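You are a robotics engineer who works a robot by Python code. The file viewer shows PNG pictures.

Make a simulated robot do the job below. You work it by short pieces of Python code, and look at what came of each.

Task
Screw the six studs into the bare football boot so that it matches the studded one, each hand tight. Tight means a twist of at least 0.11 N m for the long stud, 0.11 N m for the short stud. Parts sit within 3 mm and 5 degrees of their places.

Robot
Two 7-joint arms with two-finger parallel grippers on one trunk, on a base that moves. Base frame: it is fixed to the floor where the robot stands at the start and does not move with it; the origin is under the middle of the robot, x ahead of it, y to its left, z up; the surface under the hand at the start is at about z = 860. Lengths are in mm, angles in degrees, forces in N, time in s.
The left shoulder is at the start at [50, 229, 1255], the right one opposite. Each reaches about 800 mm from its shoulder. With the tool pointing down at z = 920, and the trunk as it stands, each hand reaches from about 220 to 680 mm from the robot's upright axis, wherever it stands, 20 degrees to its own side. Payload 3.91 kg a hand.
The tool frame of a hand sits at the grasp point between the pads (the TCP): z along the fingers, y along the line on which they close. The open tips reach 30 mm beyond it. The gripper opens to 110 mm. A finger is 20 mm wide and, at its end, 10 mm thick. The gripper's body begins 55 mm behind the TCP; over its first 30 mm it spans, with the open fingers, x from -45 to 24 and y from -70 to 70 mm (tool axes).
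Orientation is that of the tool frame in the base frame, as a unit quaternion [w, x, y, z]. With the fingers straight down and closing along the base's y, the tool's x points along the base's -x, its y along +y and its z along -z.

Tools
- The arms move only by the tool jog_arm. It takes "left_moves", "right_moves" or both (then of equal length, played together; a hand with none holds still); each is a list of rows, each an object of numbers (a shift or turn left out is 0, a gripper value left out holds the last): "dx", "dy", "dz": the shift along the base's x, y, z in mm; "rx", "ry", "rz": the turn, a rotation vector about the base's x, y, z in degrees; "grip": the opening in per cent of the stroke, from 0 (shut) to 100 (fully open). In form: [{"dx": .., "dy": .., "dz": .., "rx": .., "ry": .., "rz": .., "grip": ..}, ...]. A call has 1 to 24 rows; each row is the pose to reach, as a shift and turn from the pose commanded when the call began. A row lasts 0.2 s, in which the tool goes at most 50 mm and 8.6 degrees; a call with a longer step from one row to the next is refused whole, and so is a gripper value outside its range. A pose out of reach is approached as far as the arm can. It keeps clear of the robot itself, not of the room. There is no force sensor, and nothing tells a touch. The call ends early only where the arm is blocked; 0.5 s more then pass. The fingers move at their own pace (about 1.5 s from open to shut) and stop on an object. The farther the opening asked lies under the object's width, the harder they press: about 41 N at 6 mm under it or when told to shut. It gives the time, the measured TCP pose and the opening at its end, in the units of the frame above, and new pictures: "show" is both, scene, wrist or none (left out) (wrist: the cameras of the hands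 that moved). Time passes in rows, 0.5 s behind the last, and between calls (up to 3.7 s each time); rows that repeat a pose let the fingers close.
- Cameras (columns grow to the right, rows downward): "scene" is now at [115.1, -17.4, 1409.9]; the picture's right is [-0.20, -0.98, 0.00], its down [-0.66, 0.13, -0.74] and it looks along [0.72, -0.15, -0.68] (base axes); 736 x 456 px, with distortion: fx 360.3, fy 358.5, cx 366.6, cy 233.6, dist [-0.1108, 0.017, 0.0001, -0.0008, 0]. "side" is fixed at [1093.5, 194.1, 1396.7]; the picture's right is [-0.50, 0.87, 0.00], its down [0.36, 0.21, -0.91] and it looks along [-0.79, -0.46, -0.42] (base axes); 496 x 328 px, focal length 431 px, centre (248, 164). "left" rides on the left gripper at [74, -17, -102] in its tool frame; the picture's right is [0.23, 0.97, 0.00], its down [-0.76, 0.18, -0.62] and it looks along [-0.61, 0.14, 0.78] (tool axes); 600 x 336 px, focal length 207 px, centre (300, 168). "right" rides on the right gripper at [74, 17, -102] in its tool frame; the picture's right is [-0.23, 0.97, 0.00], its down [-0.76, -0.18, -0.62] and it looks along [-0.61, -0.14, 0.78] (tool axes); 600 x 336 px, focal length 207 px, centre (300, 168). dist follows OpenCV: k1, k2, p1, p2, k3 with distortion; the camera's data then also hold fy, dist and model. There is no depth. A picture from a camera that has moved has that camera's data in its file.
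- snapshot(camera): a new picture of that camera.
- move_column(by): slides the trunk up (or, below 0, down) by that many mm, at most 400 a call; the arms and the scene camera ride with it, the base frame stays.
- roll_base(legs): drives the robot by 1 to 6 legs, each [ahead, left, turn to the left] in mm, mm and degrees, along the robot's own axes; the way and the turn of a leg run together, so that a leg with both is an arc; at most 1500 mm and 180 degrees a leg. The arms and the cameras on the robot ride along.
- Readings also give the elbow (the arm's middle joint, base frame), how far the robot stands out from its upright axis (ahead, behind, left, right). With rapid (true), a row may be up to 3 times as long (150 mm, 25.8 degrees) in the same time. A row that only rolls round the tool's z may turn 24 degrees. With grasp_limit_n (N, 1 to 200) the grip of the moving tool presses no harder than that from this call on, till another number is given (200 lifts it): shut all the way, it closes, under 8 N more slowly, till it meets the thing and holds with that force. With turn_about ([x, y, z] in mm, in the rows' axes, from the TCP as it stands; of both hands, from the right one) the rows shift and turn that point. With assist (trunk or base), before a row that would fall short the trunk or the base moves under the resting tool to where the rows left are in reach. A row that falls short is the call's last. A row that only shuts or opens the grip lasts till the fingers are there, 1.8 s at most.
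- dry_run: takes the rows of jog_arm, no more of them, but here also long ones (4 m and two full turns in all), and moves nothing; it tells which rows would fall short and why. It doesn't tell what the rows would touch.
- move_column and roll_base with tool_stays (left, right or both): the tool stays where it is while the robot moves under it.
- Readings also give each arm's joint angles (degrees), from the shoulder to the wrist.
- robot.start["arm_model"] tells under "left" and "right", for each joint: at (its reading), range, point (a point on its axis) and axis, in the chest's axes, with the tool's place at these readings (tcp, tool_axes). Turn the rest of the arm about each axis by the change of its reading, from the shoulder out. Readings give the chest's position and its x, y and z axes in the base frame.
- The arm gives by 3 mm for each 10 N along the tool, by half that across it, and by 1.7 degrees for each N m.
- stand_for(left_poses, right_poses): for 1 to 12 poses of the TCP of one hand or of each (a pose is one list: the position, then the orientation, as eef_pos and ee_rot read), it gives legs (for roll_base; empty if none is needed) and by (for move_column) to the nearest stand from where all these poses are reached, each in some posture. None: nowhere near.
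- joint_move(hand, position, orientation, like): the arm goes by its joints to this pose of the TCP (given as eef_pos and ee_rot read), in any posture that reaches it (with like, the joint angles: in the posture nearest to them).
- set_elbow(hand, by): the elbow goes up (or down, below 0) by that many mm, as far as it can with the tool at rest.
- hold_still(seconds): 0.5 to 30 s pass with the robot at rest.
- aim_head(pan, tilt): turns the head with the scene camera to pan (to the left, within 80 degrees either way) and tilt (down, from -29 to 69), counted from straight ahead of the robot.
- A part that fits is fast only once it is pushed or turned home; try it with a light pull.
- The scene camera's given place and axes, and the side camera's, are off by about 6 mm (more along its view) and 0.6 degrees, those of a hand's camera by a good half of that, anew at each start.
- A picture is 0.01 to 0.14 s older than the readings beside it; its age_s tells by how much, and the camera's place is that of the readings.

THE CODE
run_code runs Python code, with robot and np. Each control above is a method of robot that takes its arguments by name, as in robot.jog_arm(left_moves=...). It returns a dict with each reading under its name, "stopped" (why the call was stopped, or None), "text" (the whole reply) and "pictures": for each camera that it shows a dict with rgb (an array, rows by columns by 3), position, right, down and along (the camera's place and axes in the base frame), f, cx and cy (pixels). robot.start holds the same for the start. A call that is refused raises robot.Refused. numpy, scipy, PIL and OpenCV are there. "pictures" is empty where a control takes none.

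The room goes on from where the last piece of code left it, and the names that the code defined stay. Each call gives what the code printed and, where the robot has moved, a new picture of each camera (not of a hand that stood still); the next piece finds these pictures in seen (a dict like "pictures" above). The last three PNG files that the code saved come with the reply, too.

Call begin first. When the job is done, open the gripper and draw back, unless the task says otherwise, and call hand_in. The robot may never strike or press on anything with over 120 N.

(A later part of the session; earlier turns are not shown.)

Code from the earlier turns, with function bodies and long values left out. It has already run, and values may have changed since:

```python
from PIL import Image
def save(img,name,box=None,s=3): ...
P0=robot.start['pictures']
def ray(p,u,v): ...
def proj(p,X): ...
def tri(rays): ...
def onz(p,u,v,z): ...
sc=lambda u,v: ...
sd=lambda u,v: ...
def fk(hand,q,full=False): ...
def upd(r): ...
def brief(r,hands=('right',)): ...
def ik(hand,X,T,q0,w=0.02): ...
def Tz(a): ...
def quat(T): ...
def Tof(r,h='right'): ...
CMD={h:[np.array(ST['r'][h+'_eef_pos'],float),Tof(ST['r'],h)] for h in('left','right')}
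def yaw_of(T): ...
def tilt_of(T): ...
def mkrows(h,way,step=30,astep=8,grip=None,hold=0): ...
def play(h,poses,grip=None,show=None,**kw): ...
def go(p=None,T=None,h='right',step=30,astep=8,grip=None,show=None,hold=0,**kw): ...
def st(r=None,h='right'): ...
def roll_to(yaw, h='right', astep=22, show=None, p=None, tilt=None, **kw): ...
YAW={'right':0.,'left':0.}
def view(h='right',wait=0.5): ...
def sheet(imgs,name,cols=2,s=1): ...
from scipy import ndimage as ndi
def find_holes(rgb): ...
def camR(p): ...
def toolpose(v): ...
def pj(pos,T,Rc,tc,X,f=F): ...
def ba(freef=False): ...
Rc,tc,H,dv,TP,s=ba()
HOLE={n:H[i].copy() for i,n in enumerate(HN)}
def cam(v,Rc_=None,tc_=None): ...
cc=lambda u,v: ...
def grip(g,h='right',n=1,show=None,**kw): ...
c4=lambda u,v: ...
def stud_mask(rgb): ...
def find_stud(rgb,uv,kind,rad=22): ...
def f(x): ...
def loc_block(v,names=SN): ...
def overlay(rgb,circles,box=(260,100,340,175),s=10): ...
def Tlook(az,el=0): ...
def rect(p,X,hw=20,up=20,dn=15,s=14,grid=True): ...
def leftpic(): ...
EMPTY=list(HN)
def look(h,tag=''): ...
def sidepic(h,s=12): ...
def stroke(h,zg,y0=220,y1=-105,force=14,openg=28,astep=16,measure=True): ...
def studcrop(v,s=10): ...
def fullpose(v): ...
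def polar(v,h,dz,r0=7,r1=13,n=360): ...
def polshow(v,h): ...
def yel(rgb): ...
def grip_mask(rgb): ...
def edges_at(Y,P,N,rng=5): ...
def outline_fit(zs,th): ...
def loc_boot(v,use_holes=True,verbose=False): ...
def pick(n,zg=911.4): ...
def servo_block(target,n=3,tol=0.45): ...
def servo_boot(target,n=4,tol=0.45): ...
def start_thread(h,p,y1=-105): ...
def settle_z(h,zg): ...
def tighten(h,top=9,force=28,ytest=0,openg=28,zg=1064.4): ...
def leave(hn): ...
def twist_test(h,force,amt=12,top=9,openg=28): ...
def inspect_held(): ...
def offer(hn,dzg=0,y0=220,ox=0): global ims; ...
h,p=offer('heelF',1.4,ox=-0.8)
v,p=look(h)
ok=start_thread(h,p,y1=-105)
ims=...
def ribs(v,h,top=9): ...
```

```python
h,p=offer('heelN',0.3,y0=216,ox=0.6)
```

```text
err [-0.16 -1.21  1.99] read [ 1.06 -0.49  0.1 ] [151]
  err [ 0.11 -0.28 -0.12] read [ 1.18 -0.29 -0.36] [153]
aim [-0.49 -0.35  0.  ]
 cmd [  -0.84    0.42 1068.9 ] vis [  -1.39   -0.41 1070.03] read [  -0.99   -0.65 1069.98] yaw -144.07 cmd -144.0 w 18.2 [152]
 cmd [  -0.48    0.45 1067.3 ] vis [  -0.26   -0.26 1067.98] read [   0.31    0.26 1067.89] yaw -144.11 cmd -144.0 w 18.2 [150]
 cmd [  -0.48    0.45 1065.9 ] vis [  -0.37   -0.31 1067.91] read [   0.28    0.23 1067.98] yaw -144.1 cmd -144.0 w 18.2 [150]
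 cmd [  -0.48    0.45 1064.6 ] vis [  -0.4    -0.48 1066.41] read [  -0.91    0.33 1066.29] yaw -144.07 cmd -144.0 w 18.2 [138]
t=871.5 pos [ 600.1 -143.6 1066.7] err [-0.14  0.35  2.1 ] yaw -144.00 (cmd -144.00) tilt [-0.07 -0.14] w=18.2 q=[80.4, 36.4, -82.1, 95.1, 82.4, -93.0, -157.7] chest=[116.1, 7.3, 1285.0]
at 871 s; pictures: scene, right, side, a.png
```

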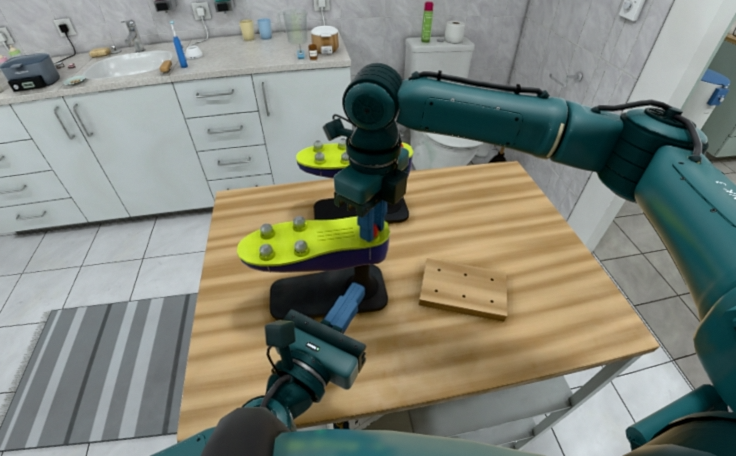

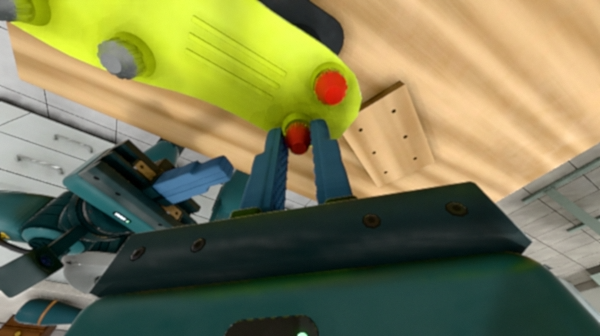

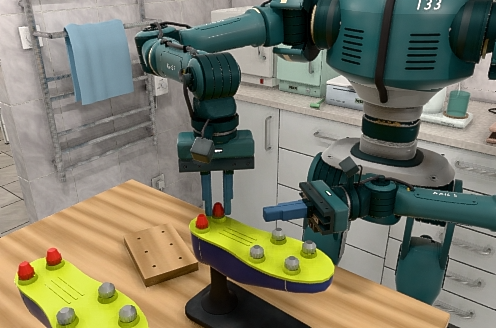

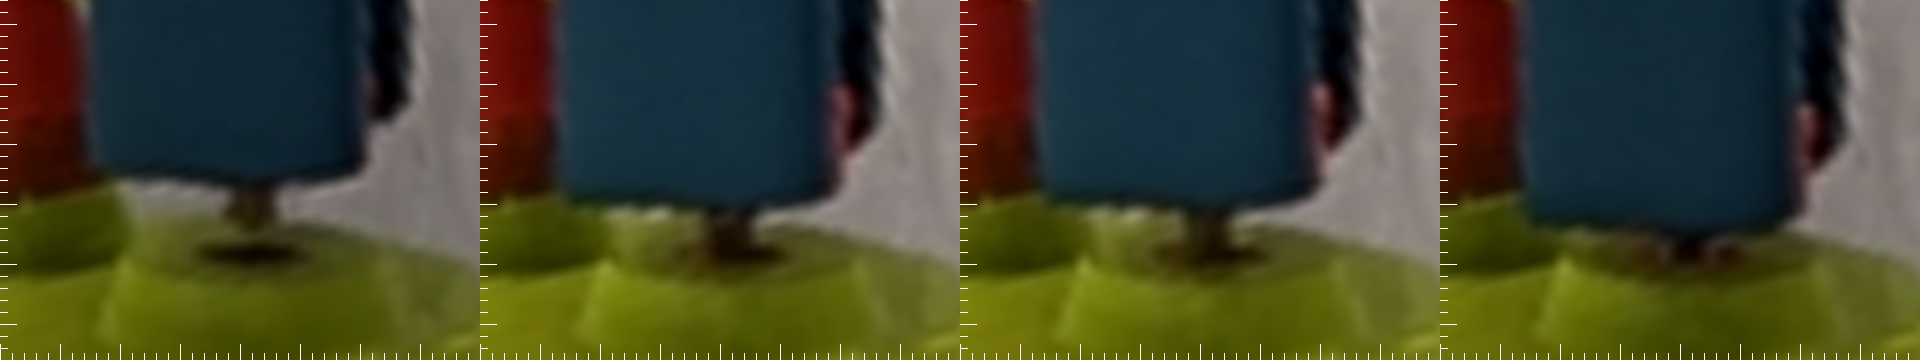

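```python
go([h[0]-.3,h[1]+.3,CMD['right'][0][2]-0.2],step=1)
ok=start_thread(h,p,y1=-100)
def stroke_lift(h,zg,y0=220,y1=-100,force=14,openg=24,astep=16):
    grip(openg);c=CMD['right'][0]
    go([c[0],c[1],1072],step=2);go([h[0]-.3,h[1],1091],step=6)
    if YAW['right']<135: roll_to(135,astep=22)
    ims.append(sidepic(h))
    roll_to(y0,astep=22);grip(26)
    tgt=np.array([h[0]-0.3,h[1],zg]);go(tgt+[0,0,8],step=5);go(tgt,step=2);settle_z(h,zg)
    grip(0,grasp_limit_n=force)
    v=view();p0,u0,yw0=loc_boot(v)
    roll_to(y1,astep=astep,p=tgt+[0,0,-0.8*(y0-y1)/360-0.3])
    v=view();p1,u1,yw1=loc_boot(v)
    print('stroke',p0-[h[0],h[1],0],'->',p1-[h[0],h[1],0],'yaw',round(yw1,2),'read',round(yaw_of(v['T']),2),'q7',v['r']['right_joint angles'][6],'w',v['w'])
if ok:
    ims=[]
    for i in range(2): stroke_lift(h,1064.4)
    st();sheet(ims,'a.png',2)
```

```text
turned cmd [  -0.3     0.3  1063.65] vis [  -0.15    0.02 1066.36] read [  -0.11   -0.93 1065.98] yaw -99.9 cmd -100.0 w 18.2 [72]
pull cmd [  -0.3     0.3  1068.96] vis [  -0.13   -0.08 1066.38] read [   0.01   -0.93 1066.04] yaw -99.72 cmd -100.0 w 18.2 [69]
sank 0.05, rose under pull 0.03 caught
stroke [   0.21   -0.17 1064.43] -> [   0.11    0.19 1064.51] yaw -99.9 read -99.9 q7 155.4 w 18.3
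stroke [  -0.13   -0.46 1064.66] -> [   0.07    0.06 1064.7 ] yaw -99.85 read -99.82 q7 155.4 w 18.6
t=924.0 pos [ 601.5 -145.5 1064. ] err [ 1.08 -1.1   0.61] yaw -99.82 (cmd -100.00) tilt [-0.09 -0.07] w=18.6 q=[67.2, 33.1, -64.1, 95.0, 71.7, -104.1, 155.4] chest=[116.6, 8.2, 1285.5]
at 924 s; pictures: scene, right, side, a.png
```

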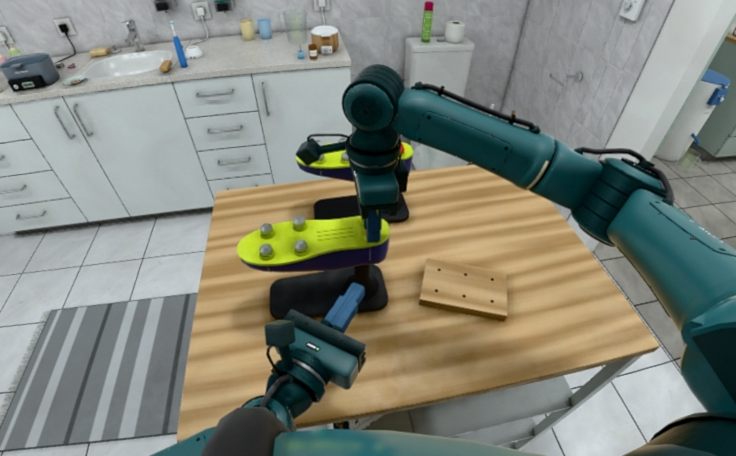

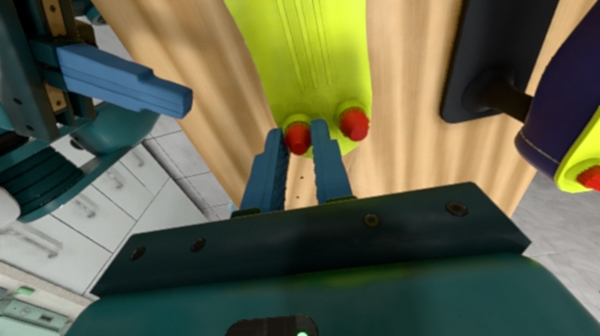

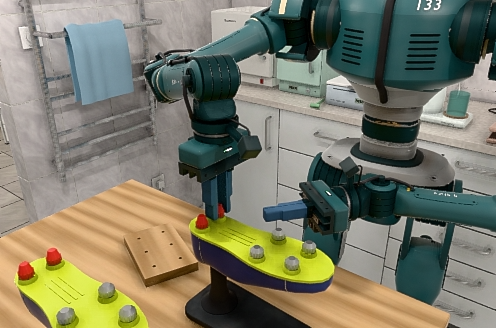

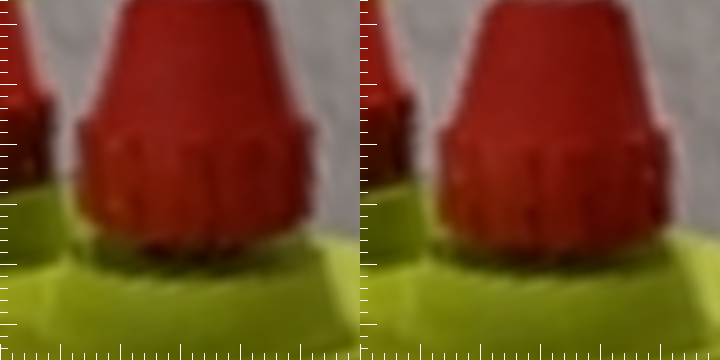

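```python
for i in range(2): stroke_lift(h,1064.4)
stroke_lift(h,1064.2,y0=30,y1=-30,force=28,astep=6)
grip(26);c=CMD['right'][0];go([c[0],c[1],1072],step=2);go([h[0]-.3,h[1],1098],step=6);ims.append(sidepic(h));st()
EMPTY.clear()
sheet(ims,'a.png',6)
```

```text
stroke [  -0.07   -0.36 1064.59] -> [   0.04   -0.19 1064.46] yaw -99.73 read -99.66 q7 154.6 w 18.3
stroke [   0.29    0.05 1064.48] -> [   0.05   -0.07 1065.02] yaw -99.95 read -99.98 q7 155.3 w 18.2
stroke [   0.37   -0.12 1064.89] -> [   1.33   -0.82 1063.29] yaw -29.75 read -29.66 q7 86.8 w 18.0
t=986.3 pos [ 599.7 -144.3 1097.9] err [-0.72  0.1  -0.1 ] yaw -29.55 (cmd -30.00) tilt [ 0.05 -0.25] w=28.7 q=[76.8, 35.0, -71.1, 95.6, 80.0, -102.2, 87.5] chest=[116.9, 6.0, 1283.1]
at 986 s; pictures: scene, right, side
```

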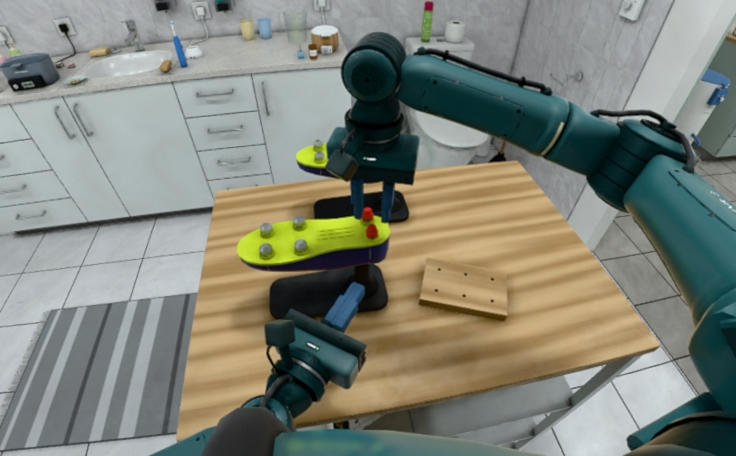

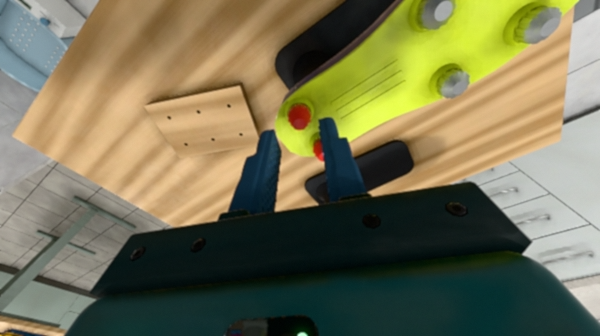

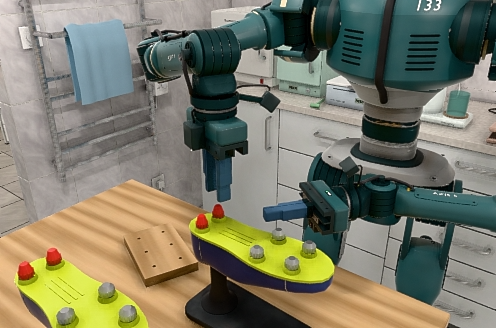

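```python
sheet(ims,'b.png',3)
def topview():
    c=CMD['right'][0];go([c[0],c[1],1100],step=6);roll_to(90);go([636,-98,1100],step=15);go([636,-98,1078],step=6)
    v=view();go([636,-98,1100],step=8);return v
def ribs_top(v,h,dz=9):
    im=polar(v,h,dz,8.6,10.8).astype(float).mean(0);g=im[:,1]
    g=g-ndi.uniform_filter1d(g,30,mode='wrap');a=np.arange(360);z=(g*np.exp(12j*np.radians(a))).mean()
    return round(np.degrees(np.angle(z))/12%30,1),round(abs(z),2)
TV=[topview()]
for n in('heelN','heelF'): print(n,ribs_top(TV[-1],HOLE[n]),ribs_top(TV[-1],HOLE[n],4))
save(TV[-1]['p']['rgb'],'a.png',(220,0,380,90),9)
```

```text
heelN (np.float64(15.3), np.float64(4.19)) (np.float64(13.3), np.float64(2.41))
heelF (np.float64(13.8), np.float64(5.3)) (np.float64(14.9), np.float64(4.77))
at 992 s; pictures: scene, right, side, b.png, a.png
```

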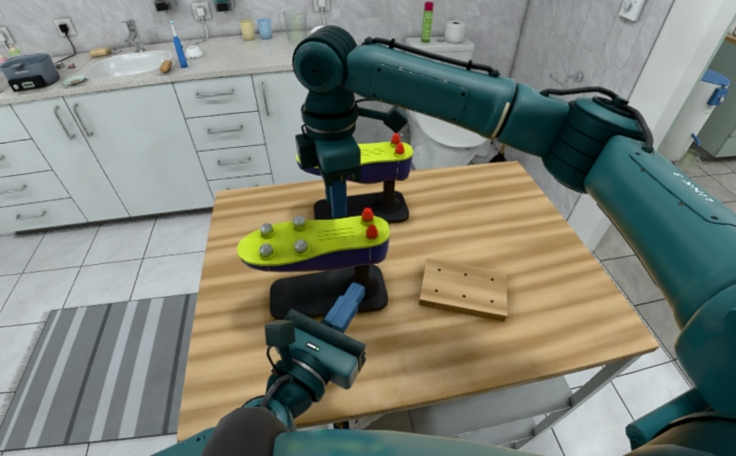

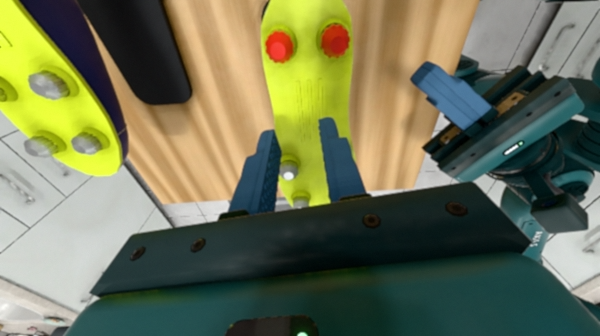

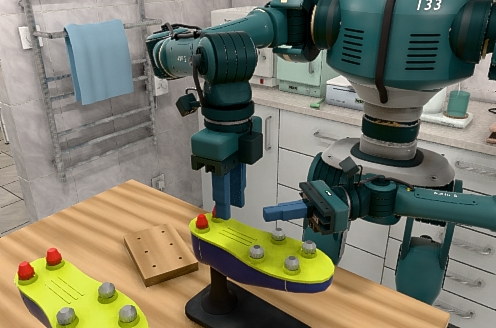

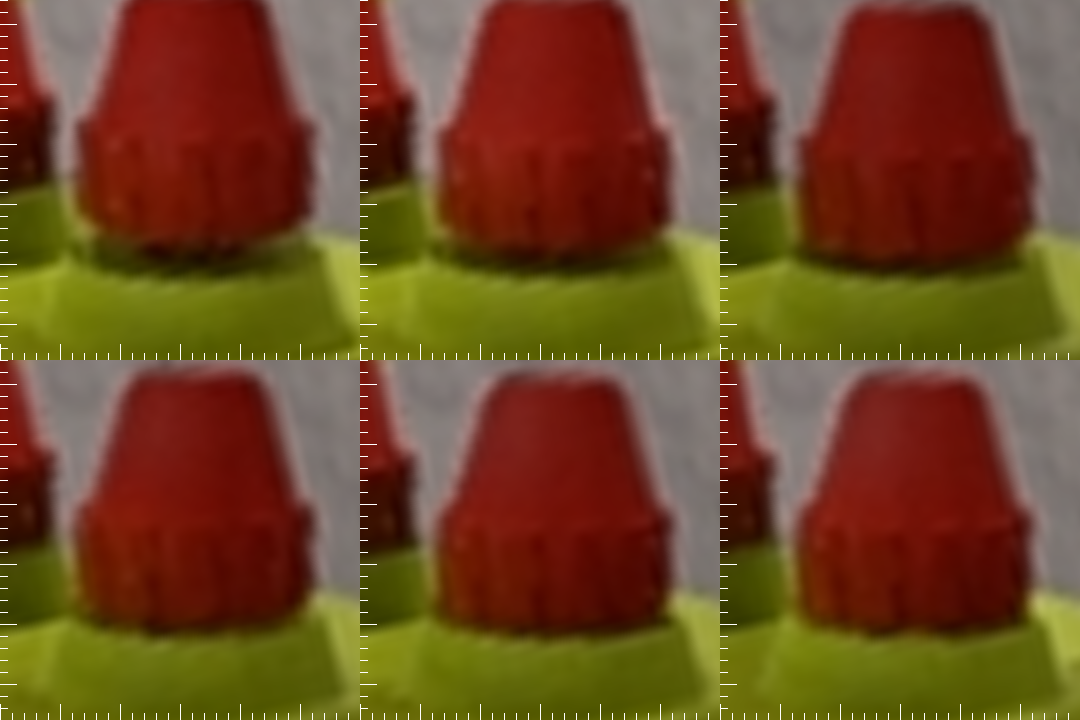

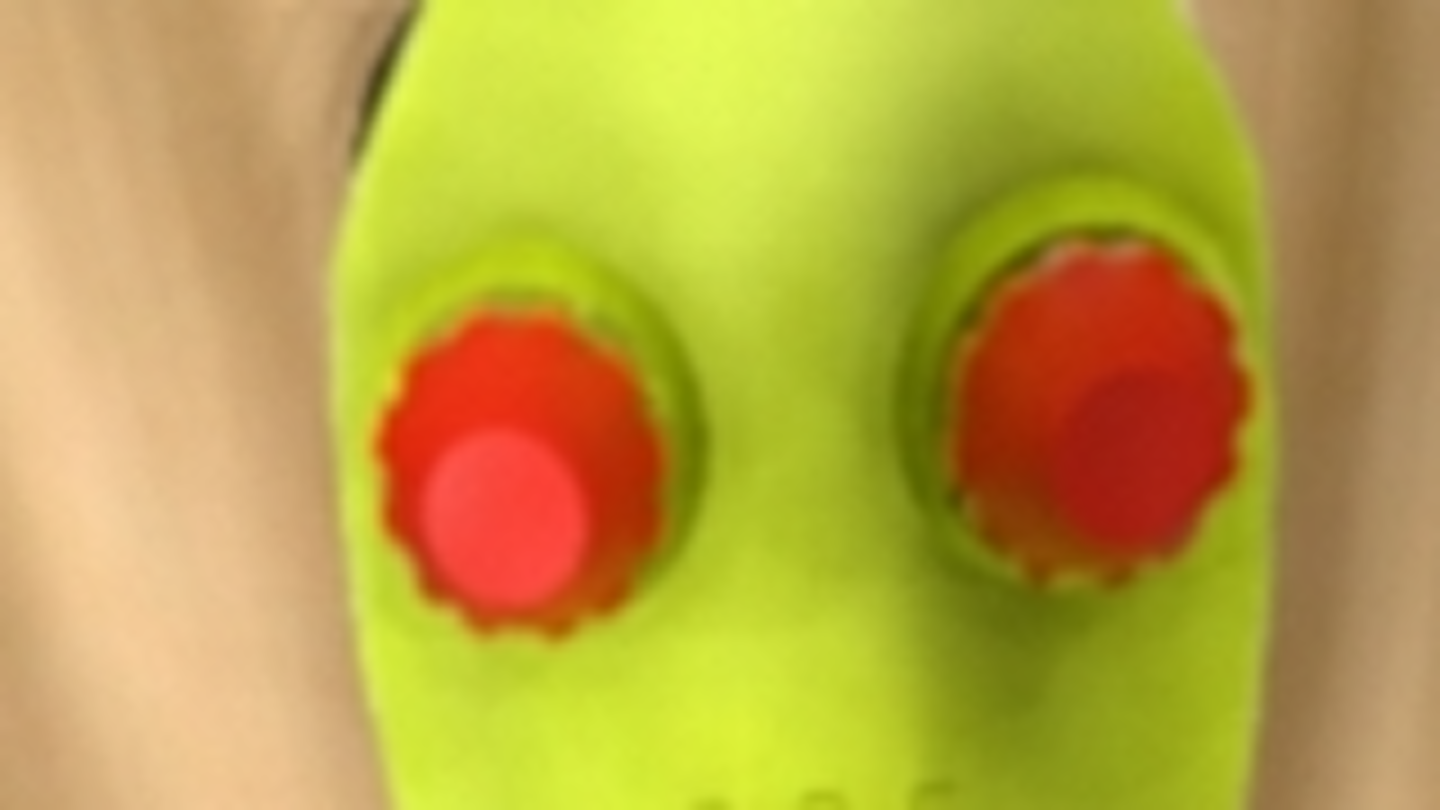

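```python
def check_twist(hn,force=30,amt=18,zg=1064.2,y=5):
    h=HOLE[hn];c=CMD['right'][0]
    go([c[0],c[1],1100],step=6);roll_to(y);grip(28)
    tgt=np.array([h[0]-.3,h[1],zg]);go([tgt[0],tgt[1],1100],step=15);go(tgt+[0,0,8],step=5);go(tgt,step=2);p=settle_z(h,zg)
    grip(0,grasp_limit_n=force);roll_to(y-amt,astep=3);v=view();lag=loc_boot(v)[2]-(y-amt)
    print(hn,'at',p-[h[0],h[1],0],'w',v['w'],'lag %.2f'%lag)
    grip(28);c=CMD['right'][0];go([c[0],c[1],1072],step=2);go([c[0],c[1],1100],step=6)
check_twist('heelN');check_twist('heelF')
TV.append(topview())
for n in('heelN','heelF'): print(n,[(ribs_top(t,HOLE[n]),ribs_top(t,HOLE[n],4)) for t in TV])
sheet([t['p']['rgb'][10:80,240:370] for t in TV],'a.png',1,8)
```

```text
heelN at [  -0.1    -0.18 1064.4 ] w 18.1 lag 0.67
heelF at [   0.08   -0.26 1064.15] w 18.2 lag 0.76
heelN [((np.float64(15.3), np.float64(4.19)), (np.float64(13.3), np.float64(2.41))), ((np.float64(14.6), np.float64(4.55)), (np.float64(13.5), np.float64(2.51)))]
heelF [((np.float64(13.8), np.float64(5.3)), (np.float64(14.9), np.float64(4.77))), ((np.float64(13.6), np.float64(4.65)), (np.float64(14.6), np.float64(4.54)))]
at 1028 s; pictures: scene, side, a.png
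```

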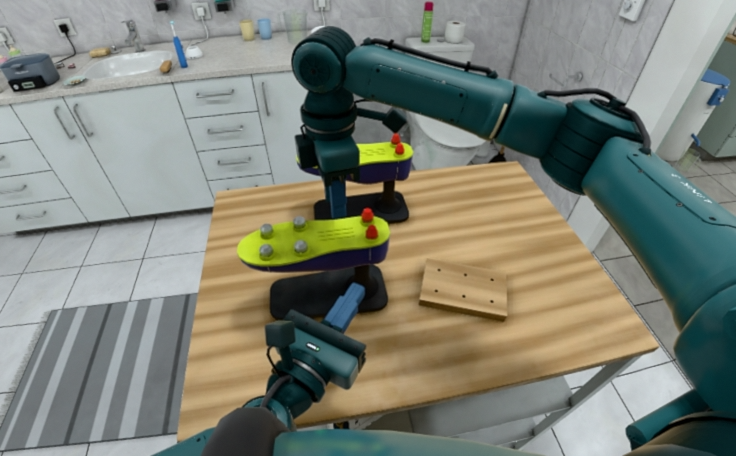

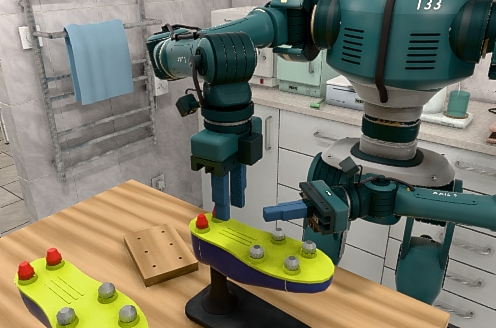

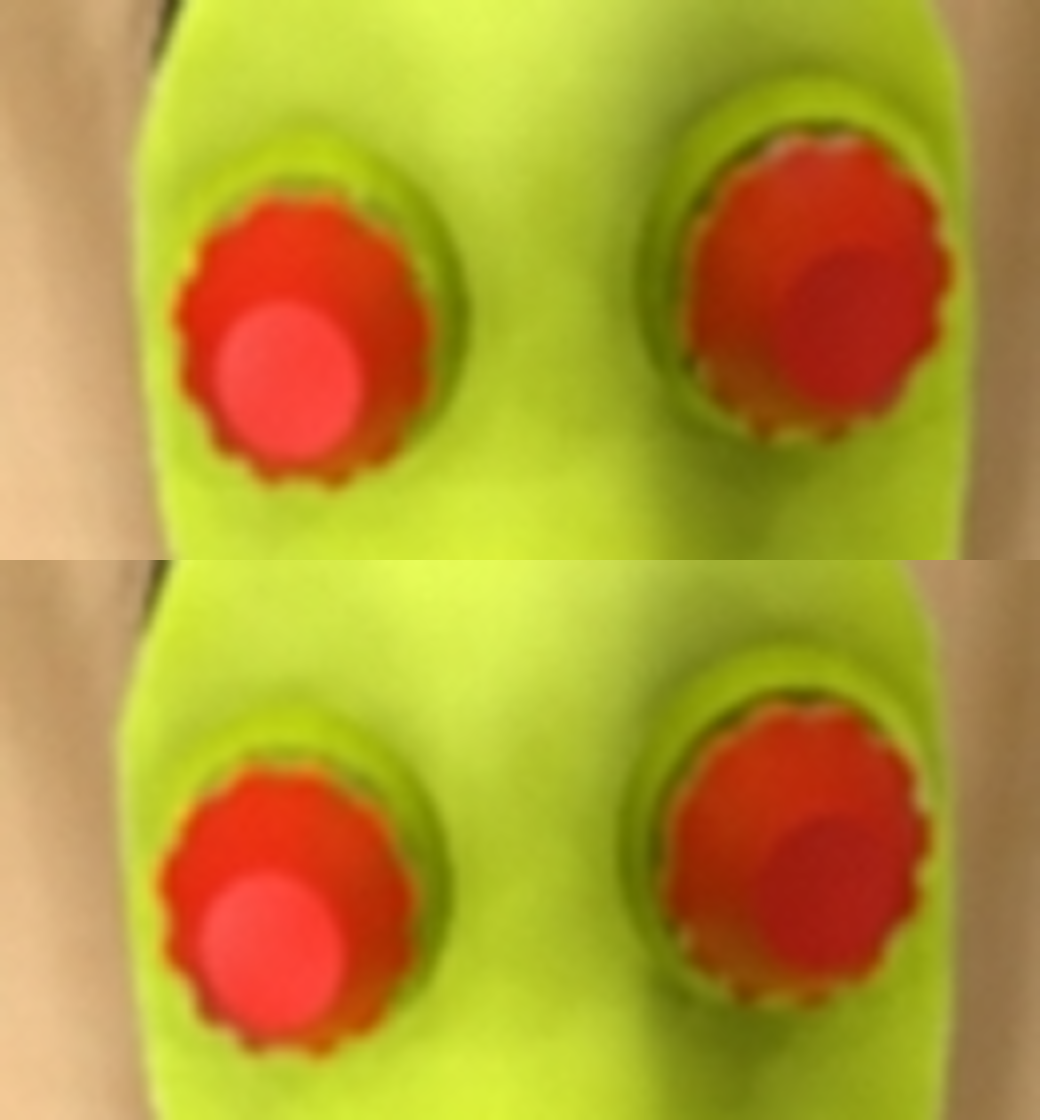

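```python
go([490,-75,1005],h='left',step=10);go([490,90,1010],h='left',step=20)
def topview2(hn):
    h=HOLE[hn];c=CMD['right'][0];go([c[0],c[1],1100],step=6);roll_to(90)
    t=np.array([650,h[1]+44,1100.]);go(t,step=15);go(t+[0,0,-15],step=6);v=view();go(t,step=8);return v
def ribs_grey(v,h):
    out=[]
    for dz in (9,0.3):
        im=polar(v,h,dz,8.4,10.2).astype(float).mean(0);g=im[:,1]-im[:,2]*(dz>1)
        g=g-ndi.uniform_filter1d(g,30,mode='wrap');z=(g*np.exp(12j*np.radians(np.arange(360)))).mean()
        out+=[round(float(np.degrees(np.angle(z))/12%30),1),round(float(abs(z)),1)]
    return out
A1=[topview2('midF'),topview2('toeF')]
for n in('toeF','toeN','midN','midF'): check_twist(n)
A2=[topview2('midF'),topview2('toeF')]
for i,ns in enumerate((('midN','midF'),('toeN','toeF'))):
    for n in ns: print(n,ribs_grey(A1[i],HOLE[n]),ribs_grey(A2[i],HOLE[n]))
sheet([t['p']['rgb'][5:80,235:385] for t in (A1[0],A1[1],A2[0],A2[1])],'a.png',2,6)
```

```text
toeF at [   0.09    0.62 1063.53] w 18.0 lag 0.45
toeN at [   0.51    0.01 1065.09] w 18.2 lag 0.03
midN at [   1.14    0.19 1065.1 ] w 18.0 lag 0.45
midF at [  -0.21   -0.1  1064.46] w 17.9 lag 0.40
midN [18.9, 3.6, 0.1, 0.6] [18.7, 3.3, 13.2, 0.4]
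midF [16.3, 3.9, 24.7, 0.7] [16.3, 3.8, 21.2, 0.4]
toeN [16.0, 3.5, 9.5, 0.6] [16.0, 3.4, 4.8, 0.7]
toeF [16.0, 3.9, 21.6, 0.5] [16.1, 3.3, 20.5, 0.5]
at 1103 s; pictures: scene, right, left, side, a.png
```

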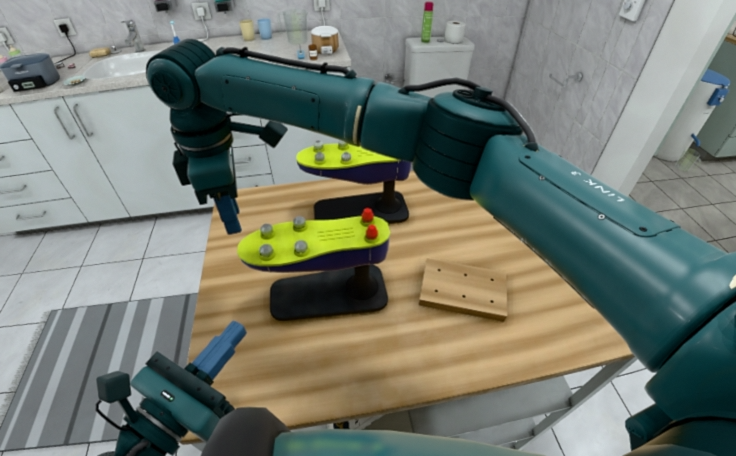

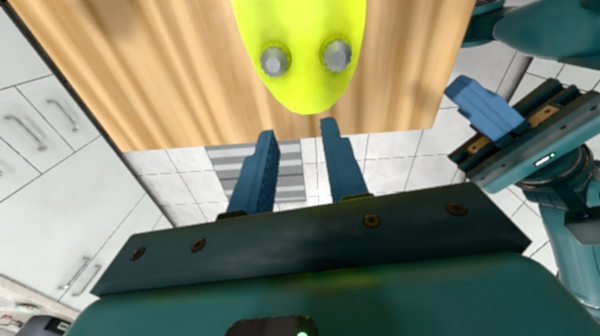

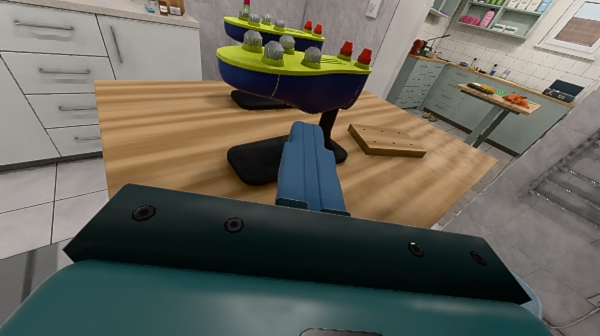

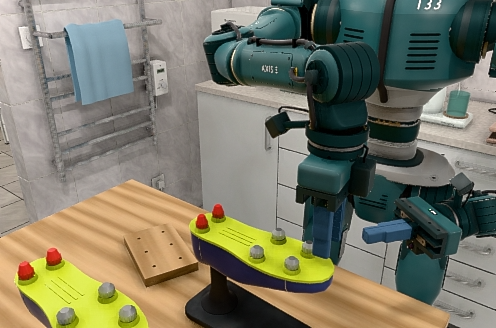

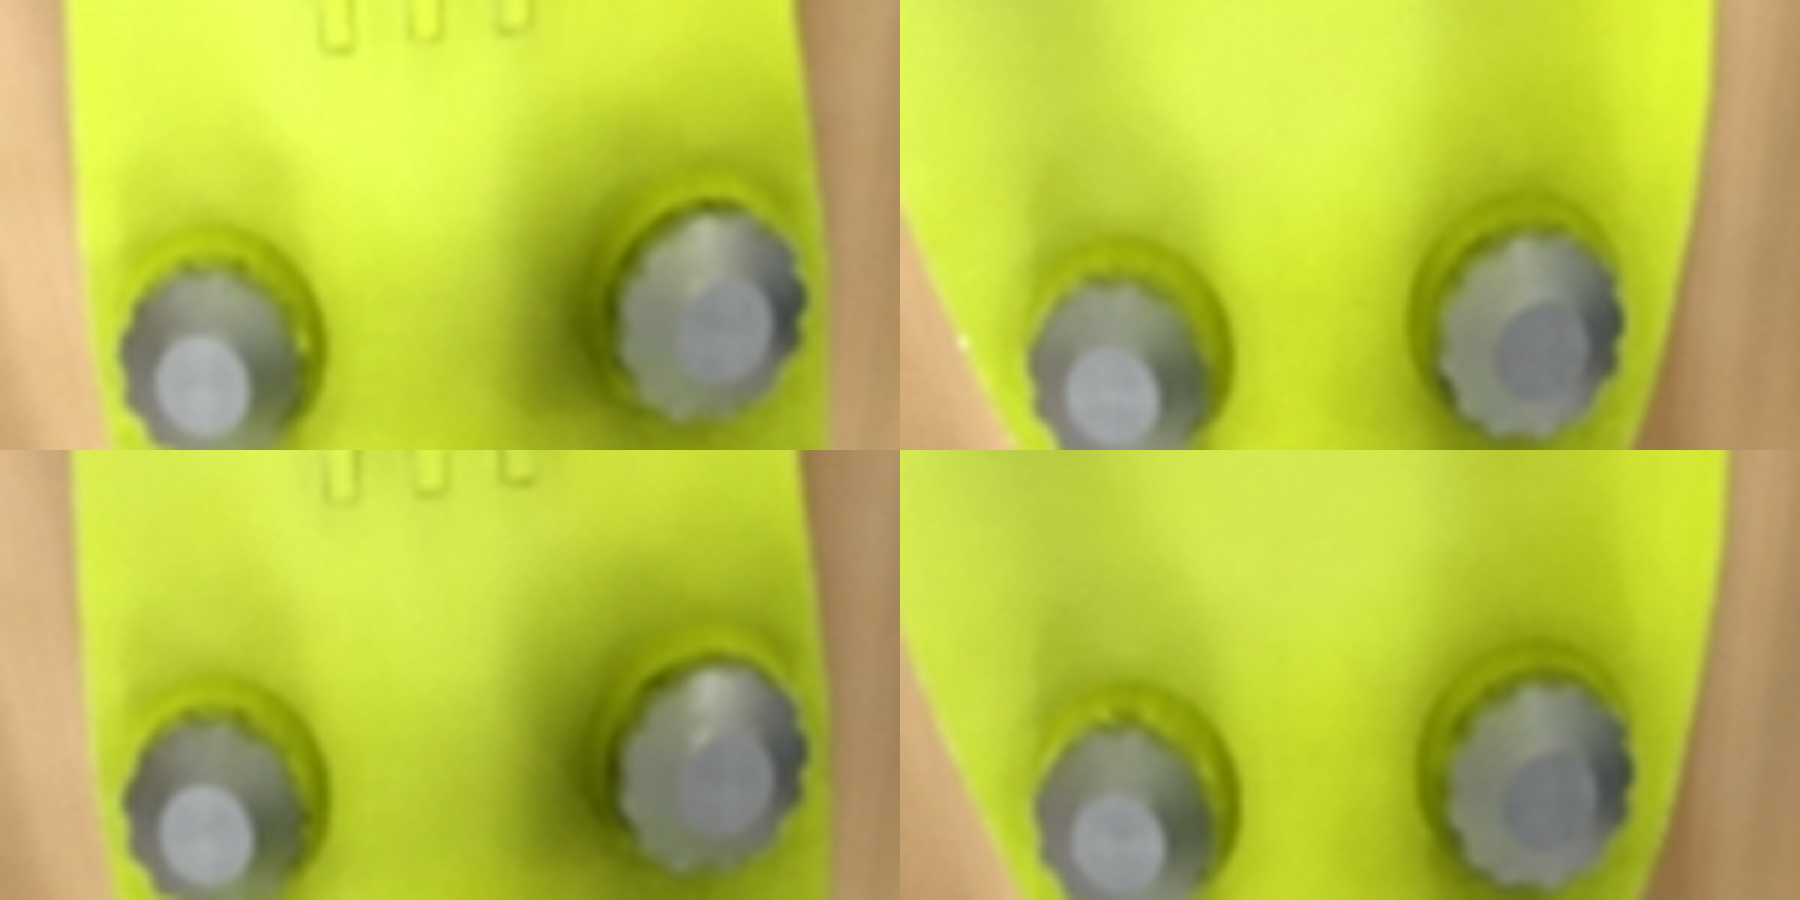

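```python
c=CMD['right'][0];go([c[0],c[1],1150],step=15);go([560,-150,1160],step=30);roll_to(0);go([500,-330,1160],step=30);grip(100,grasp_limit_n=200)
Lf=leftpic()
go([475,150,1060],h='left',step=20);go([490,190,1120],h='left',step=20);grip(100,'left')
upd(robot.hold_still(seconds=2));st();st(h='left')
S=robot.snapshot(camera='side')['pictures']['side'];C=robot.snapshot(camera='scene')['pictures']['scene']
sheet([P0['side']['rgb'][180:328,0:360],S['rgb'][180:328,0:360]],'a.png',1,3.5)
save(C['rgb'],'b.png',(220,110,530,330),4)
save(Lf['rgb'],'c.png',(205,0,395,110),7)
```

```text
t=1118.7 pos [ 503.1 -332.1 1159. ] err [ 3.1 -2.1 -1. ] yaw 0.11 (cmd 0.00) tilt [0.11 0.  ] w=110.1 q=[80.4, 73.4, -66.3, 115.8, 93.7, -104.2, 42.3] chest=[116.6, 7.5, 1284.3]
t=1118.7 pos [ 489.4  190.6 1119.6] err [-0.6  0.6 -0.4] yaw 134.98 (cmd 135.00) tilt [ 40.51 -40.52] w=109.4 q=[25.3, 84.8, -65.3, 136.0, -95.1, -25.2, -26.6] chest=[116.6, 7.5, 1284.3]
at 1119 s; pictures: scene, right, left, side, a.png, b.png, c.png
```

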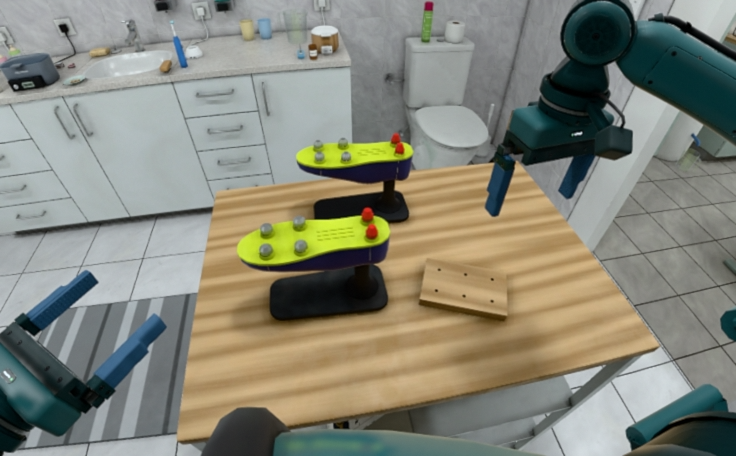

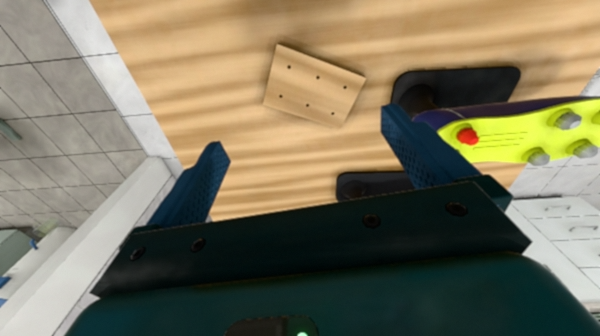

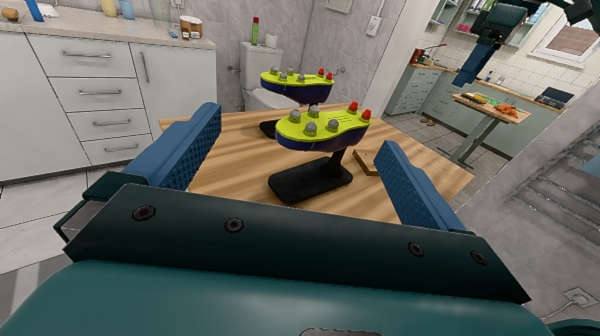

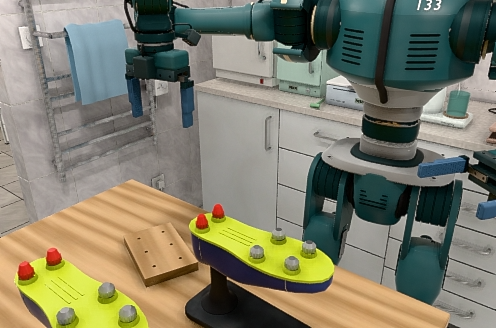

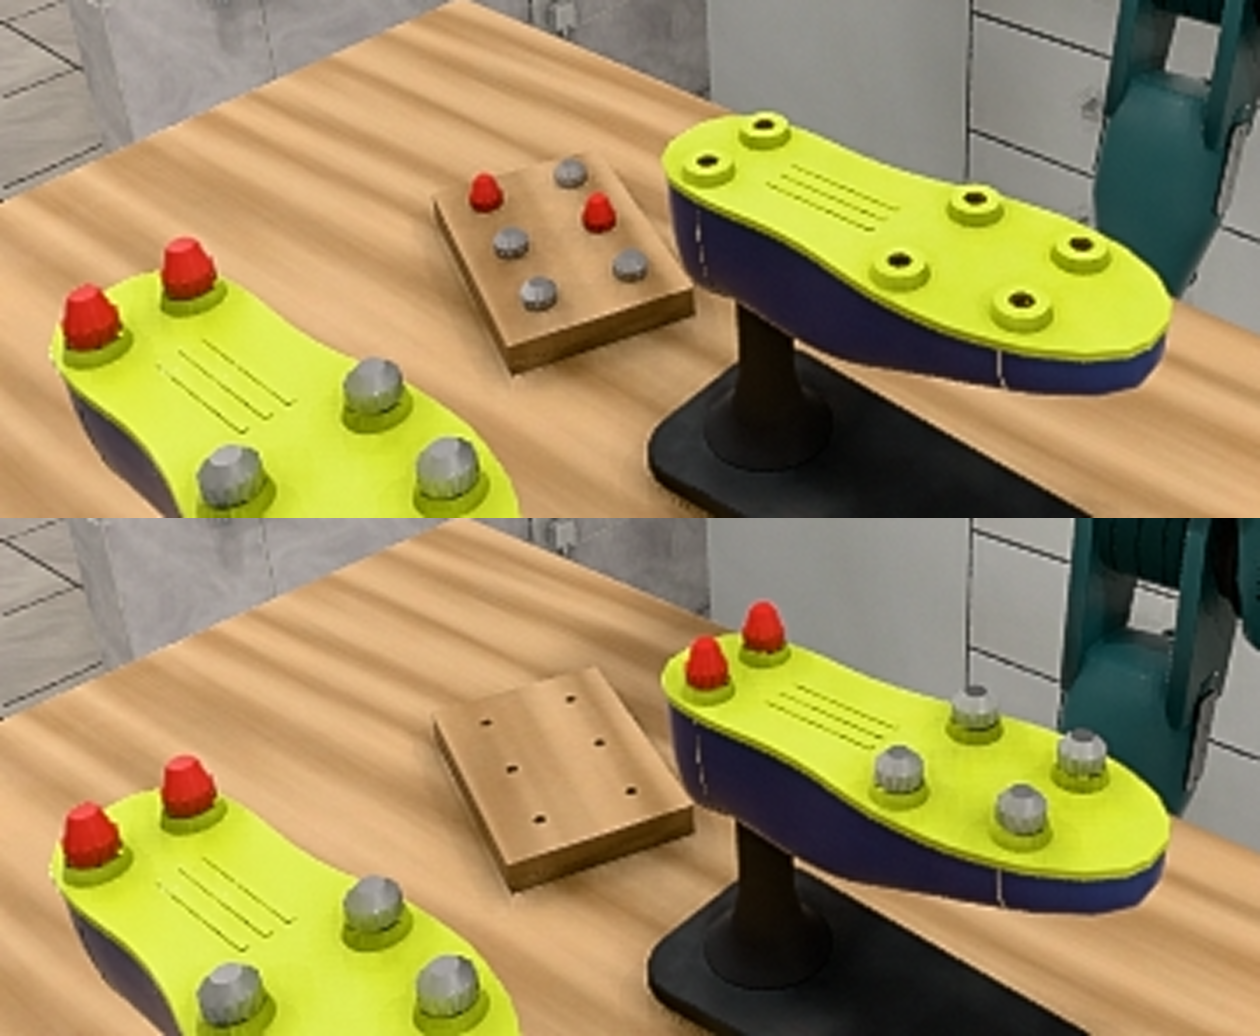

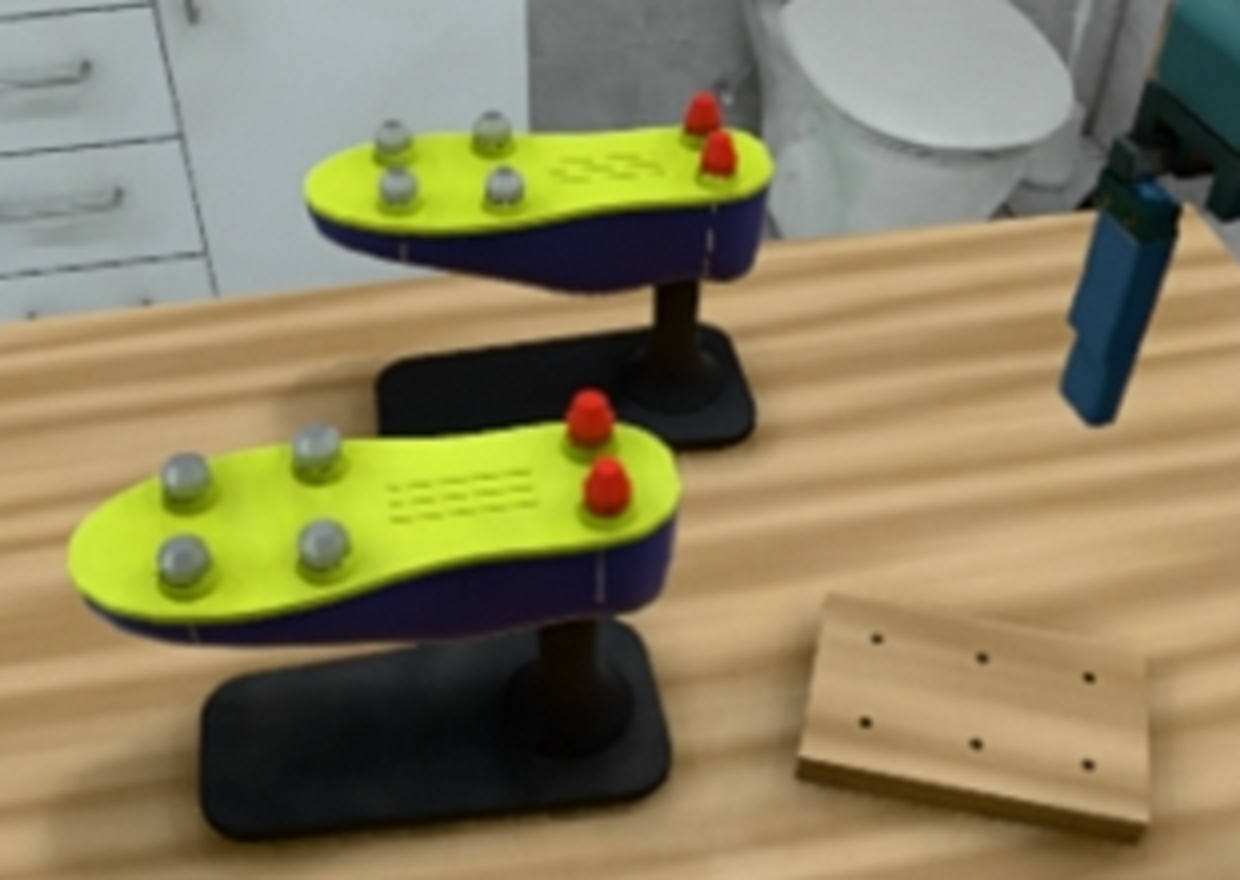

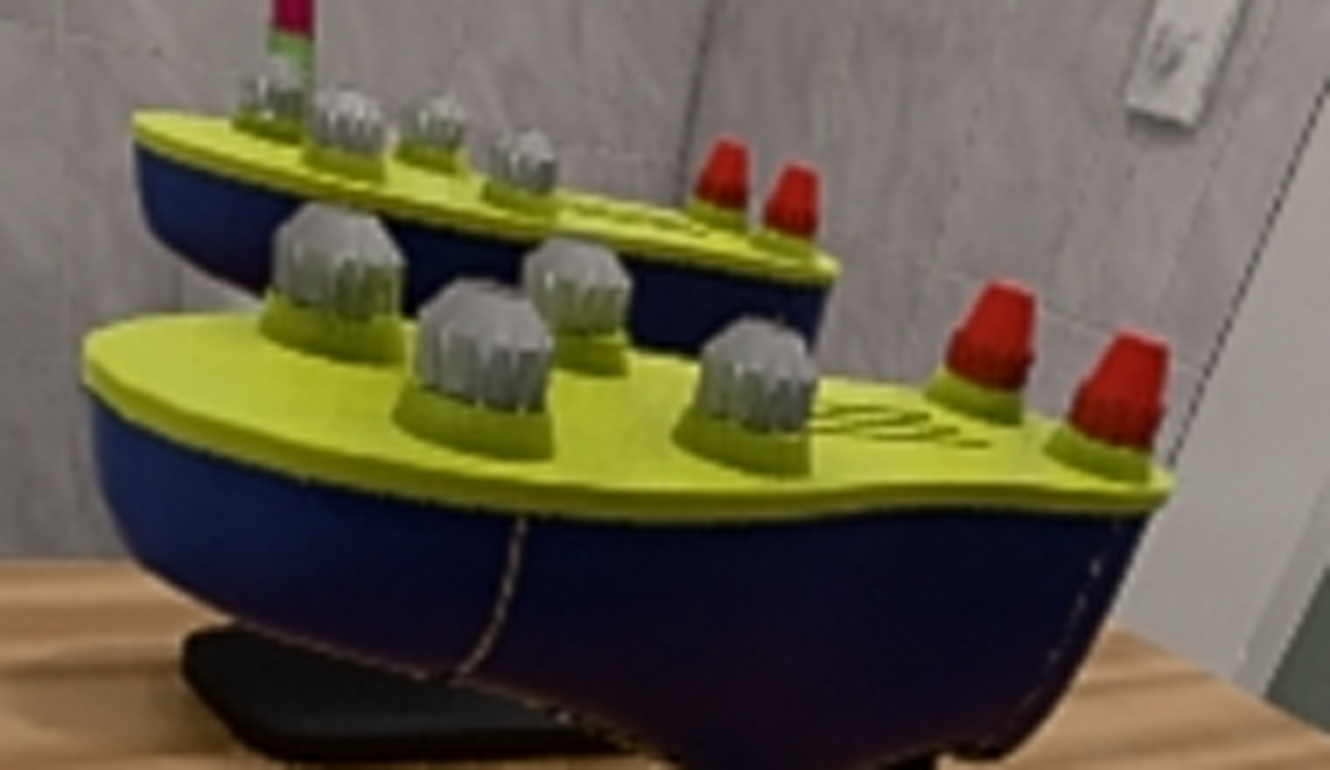

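Request:
hand_in()

```text
Handed in.
```

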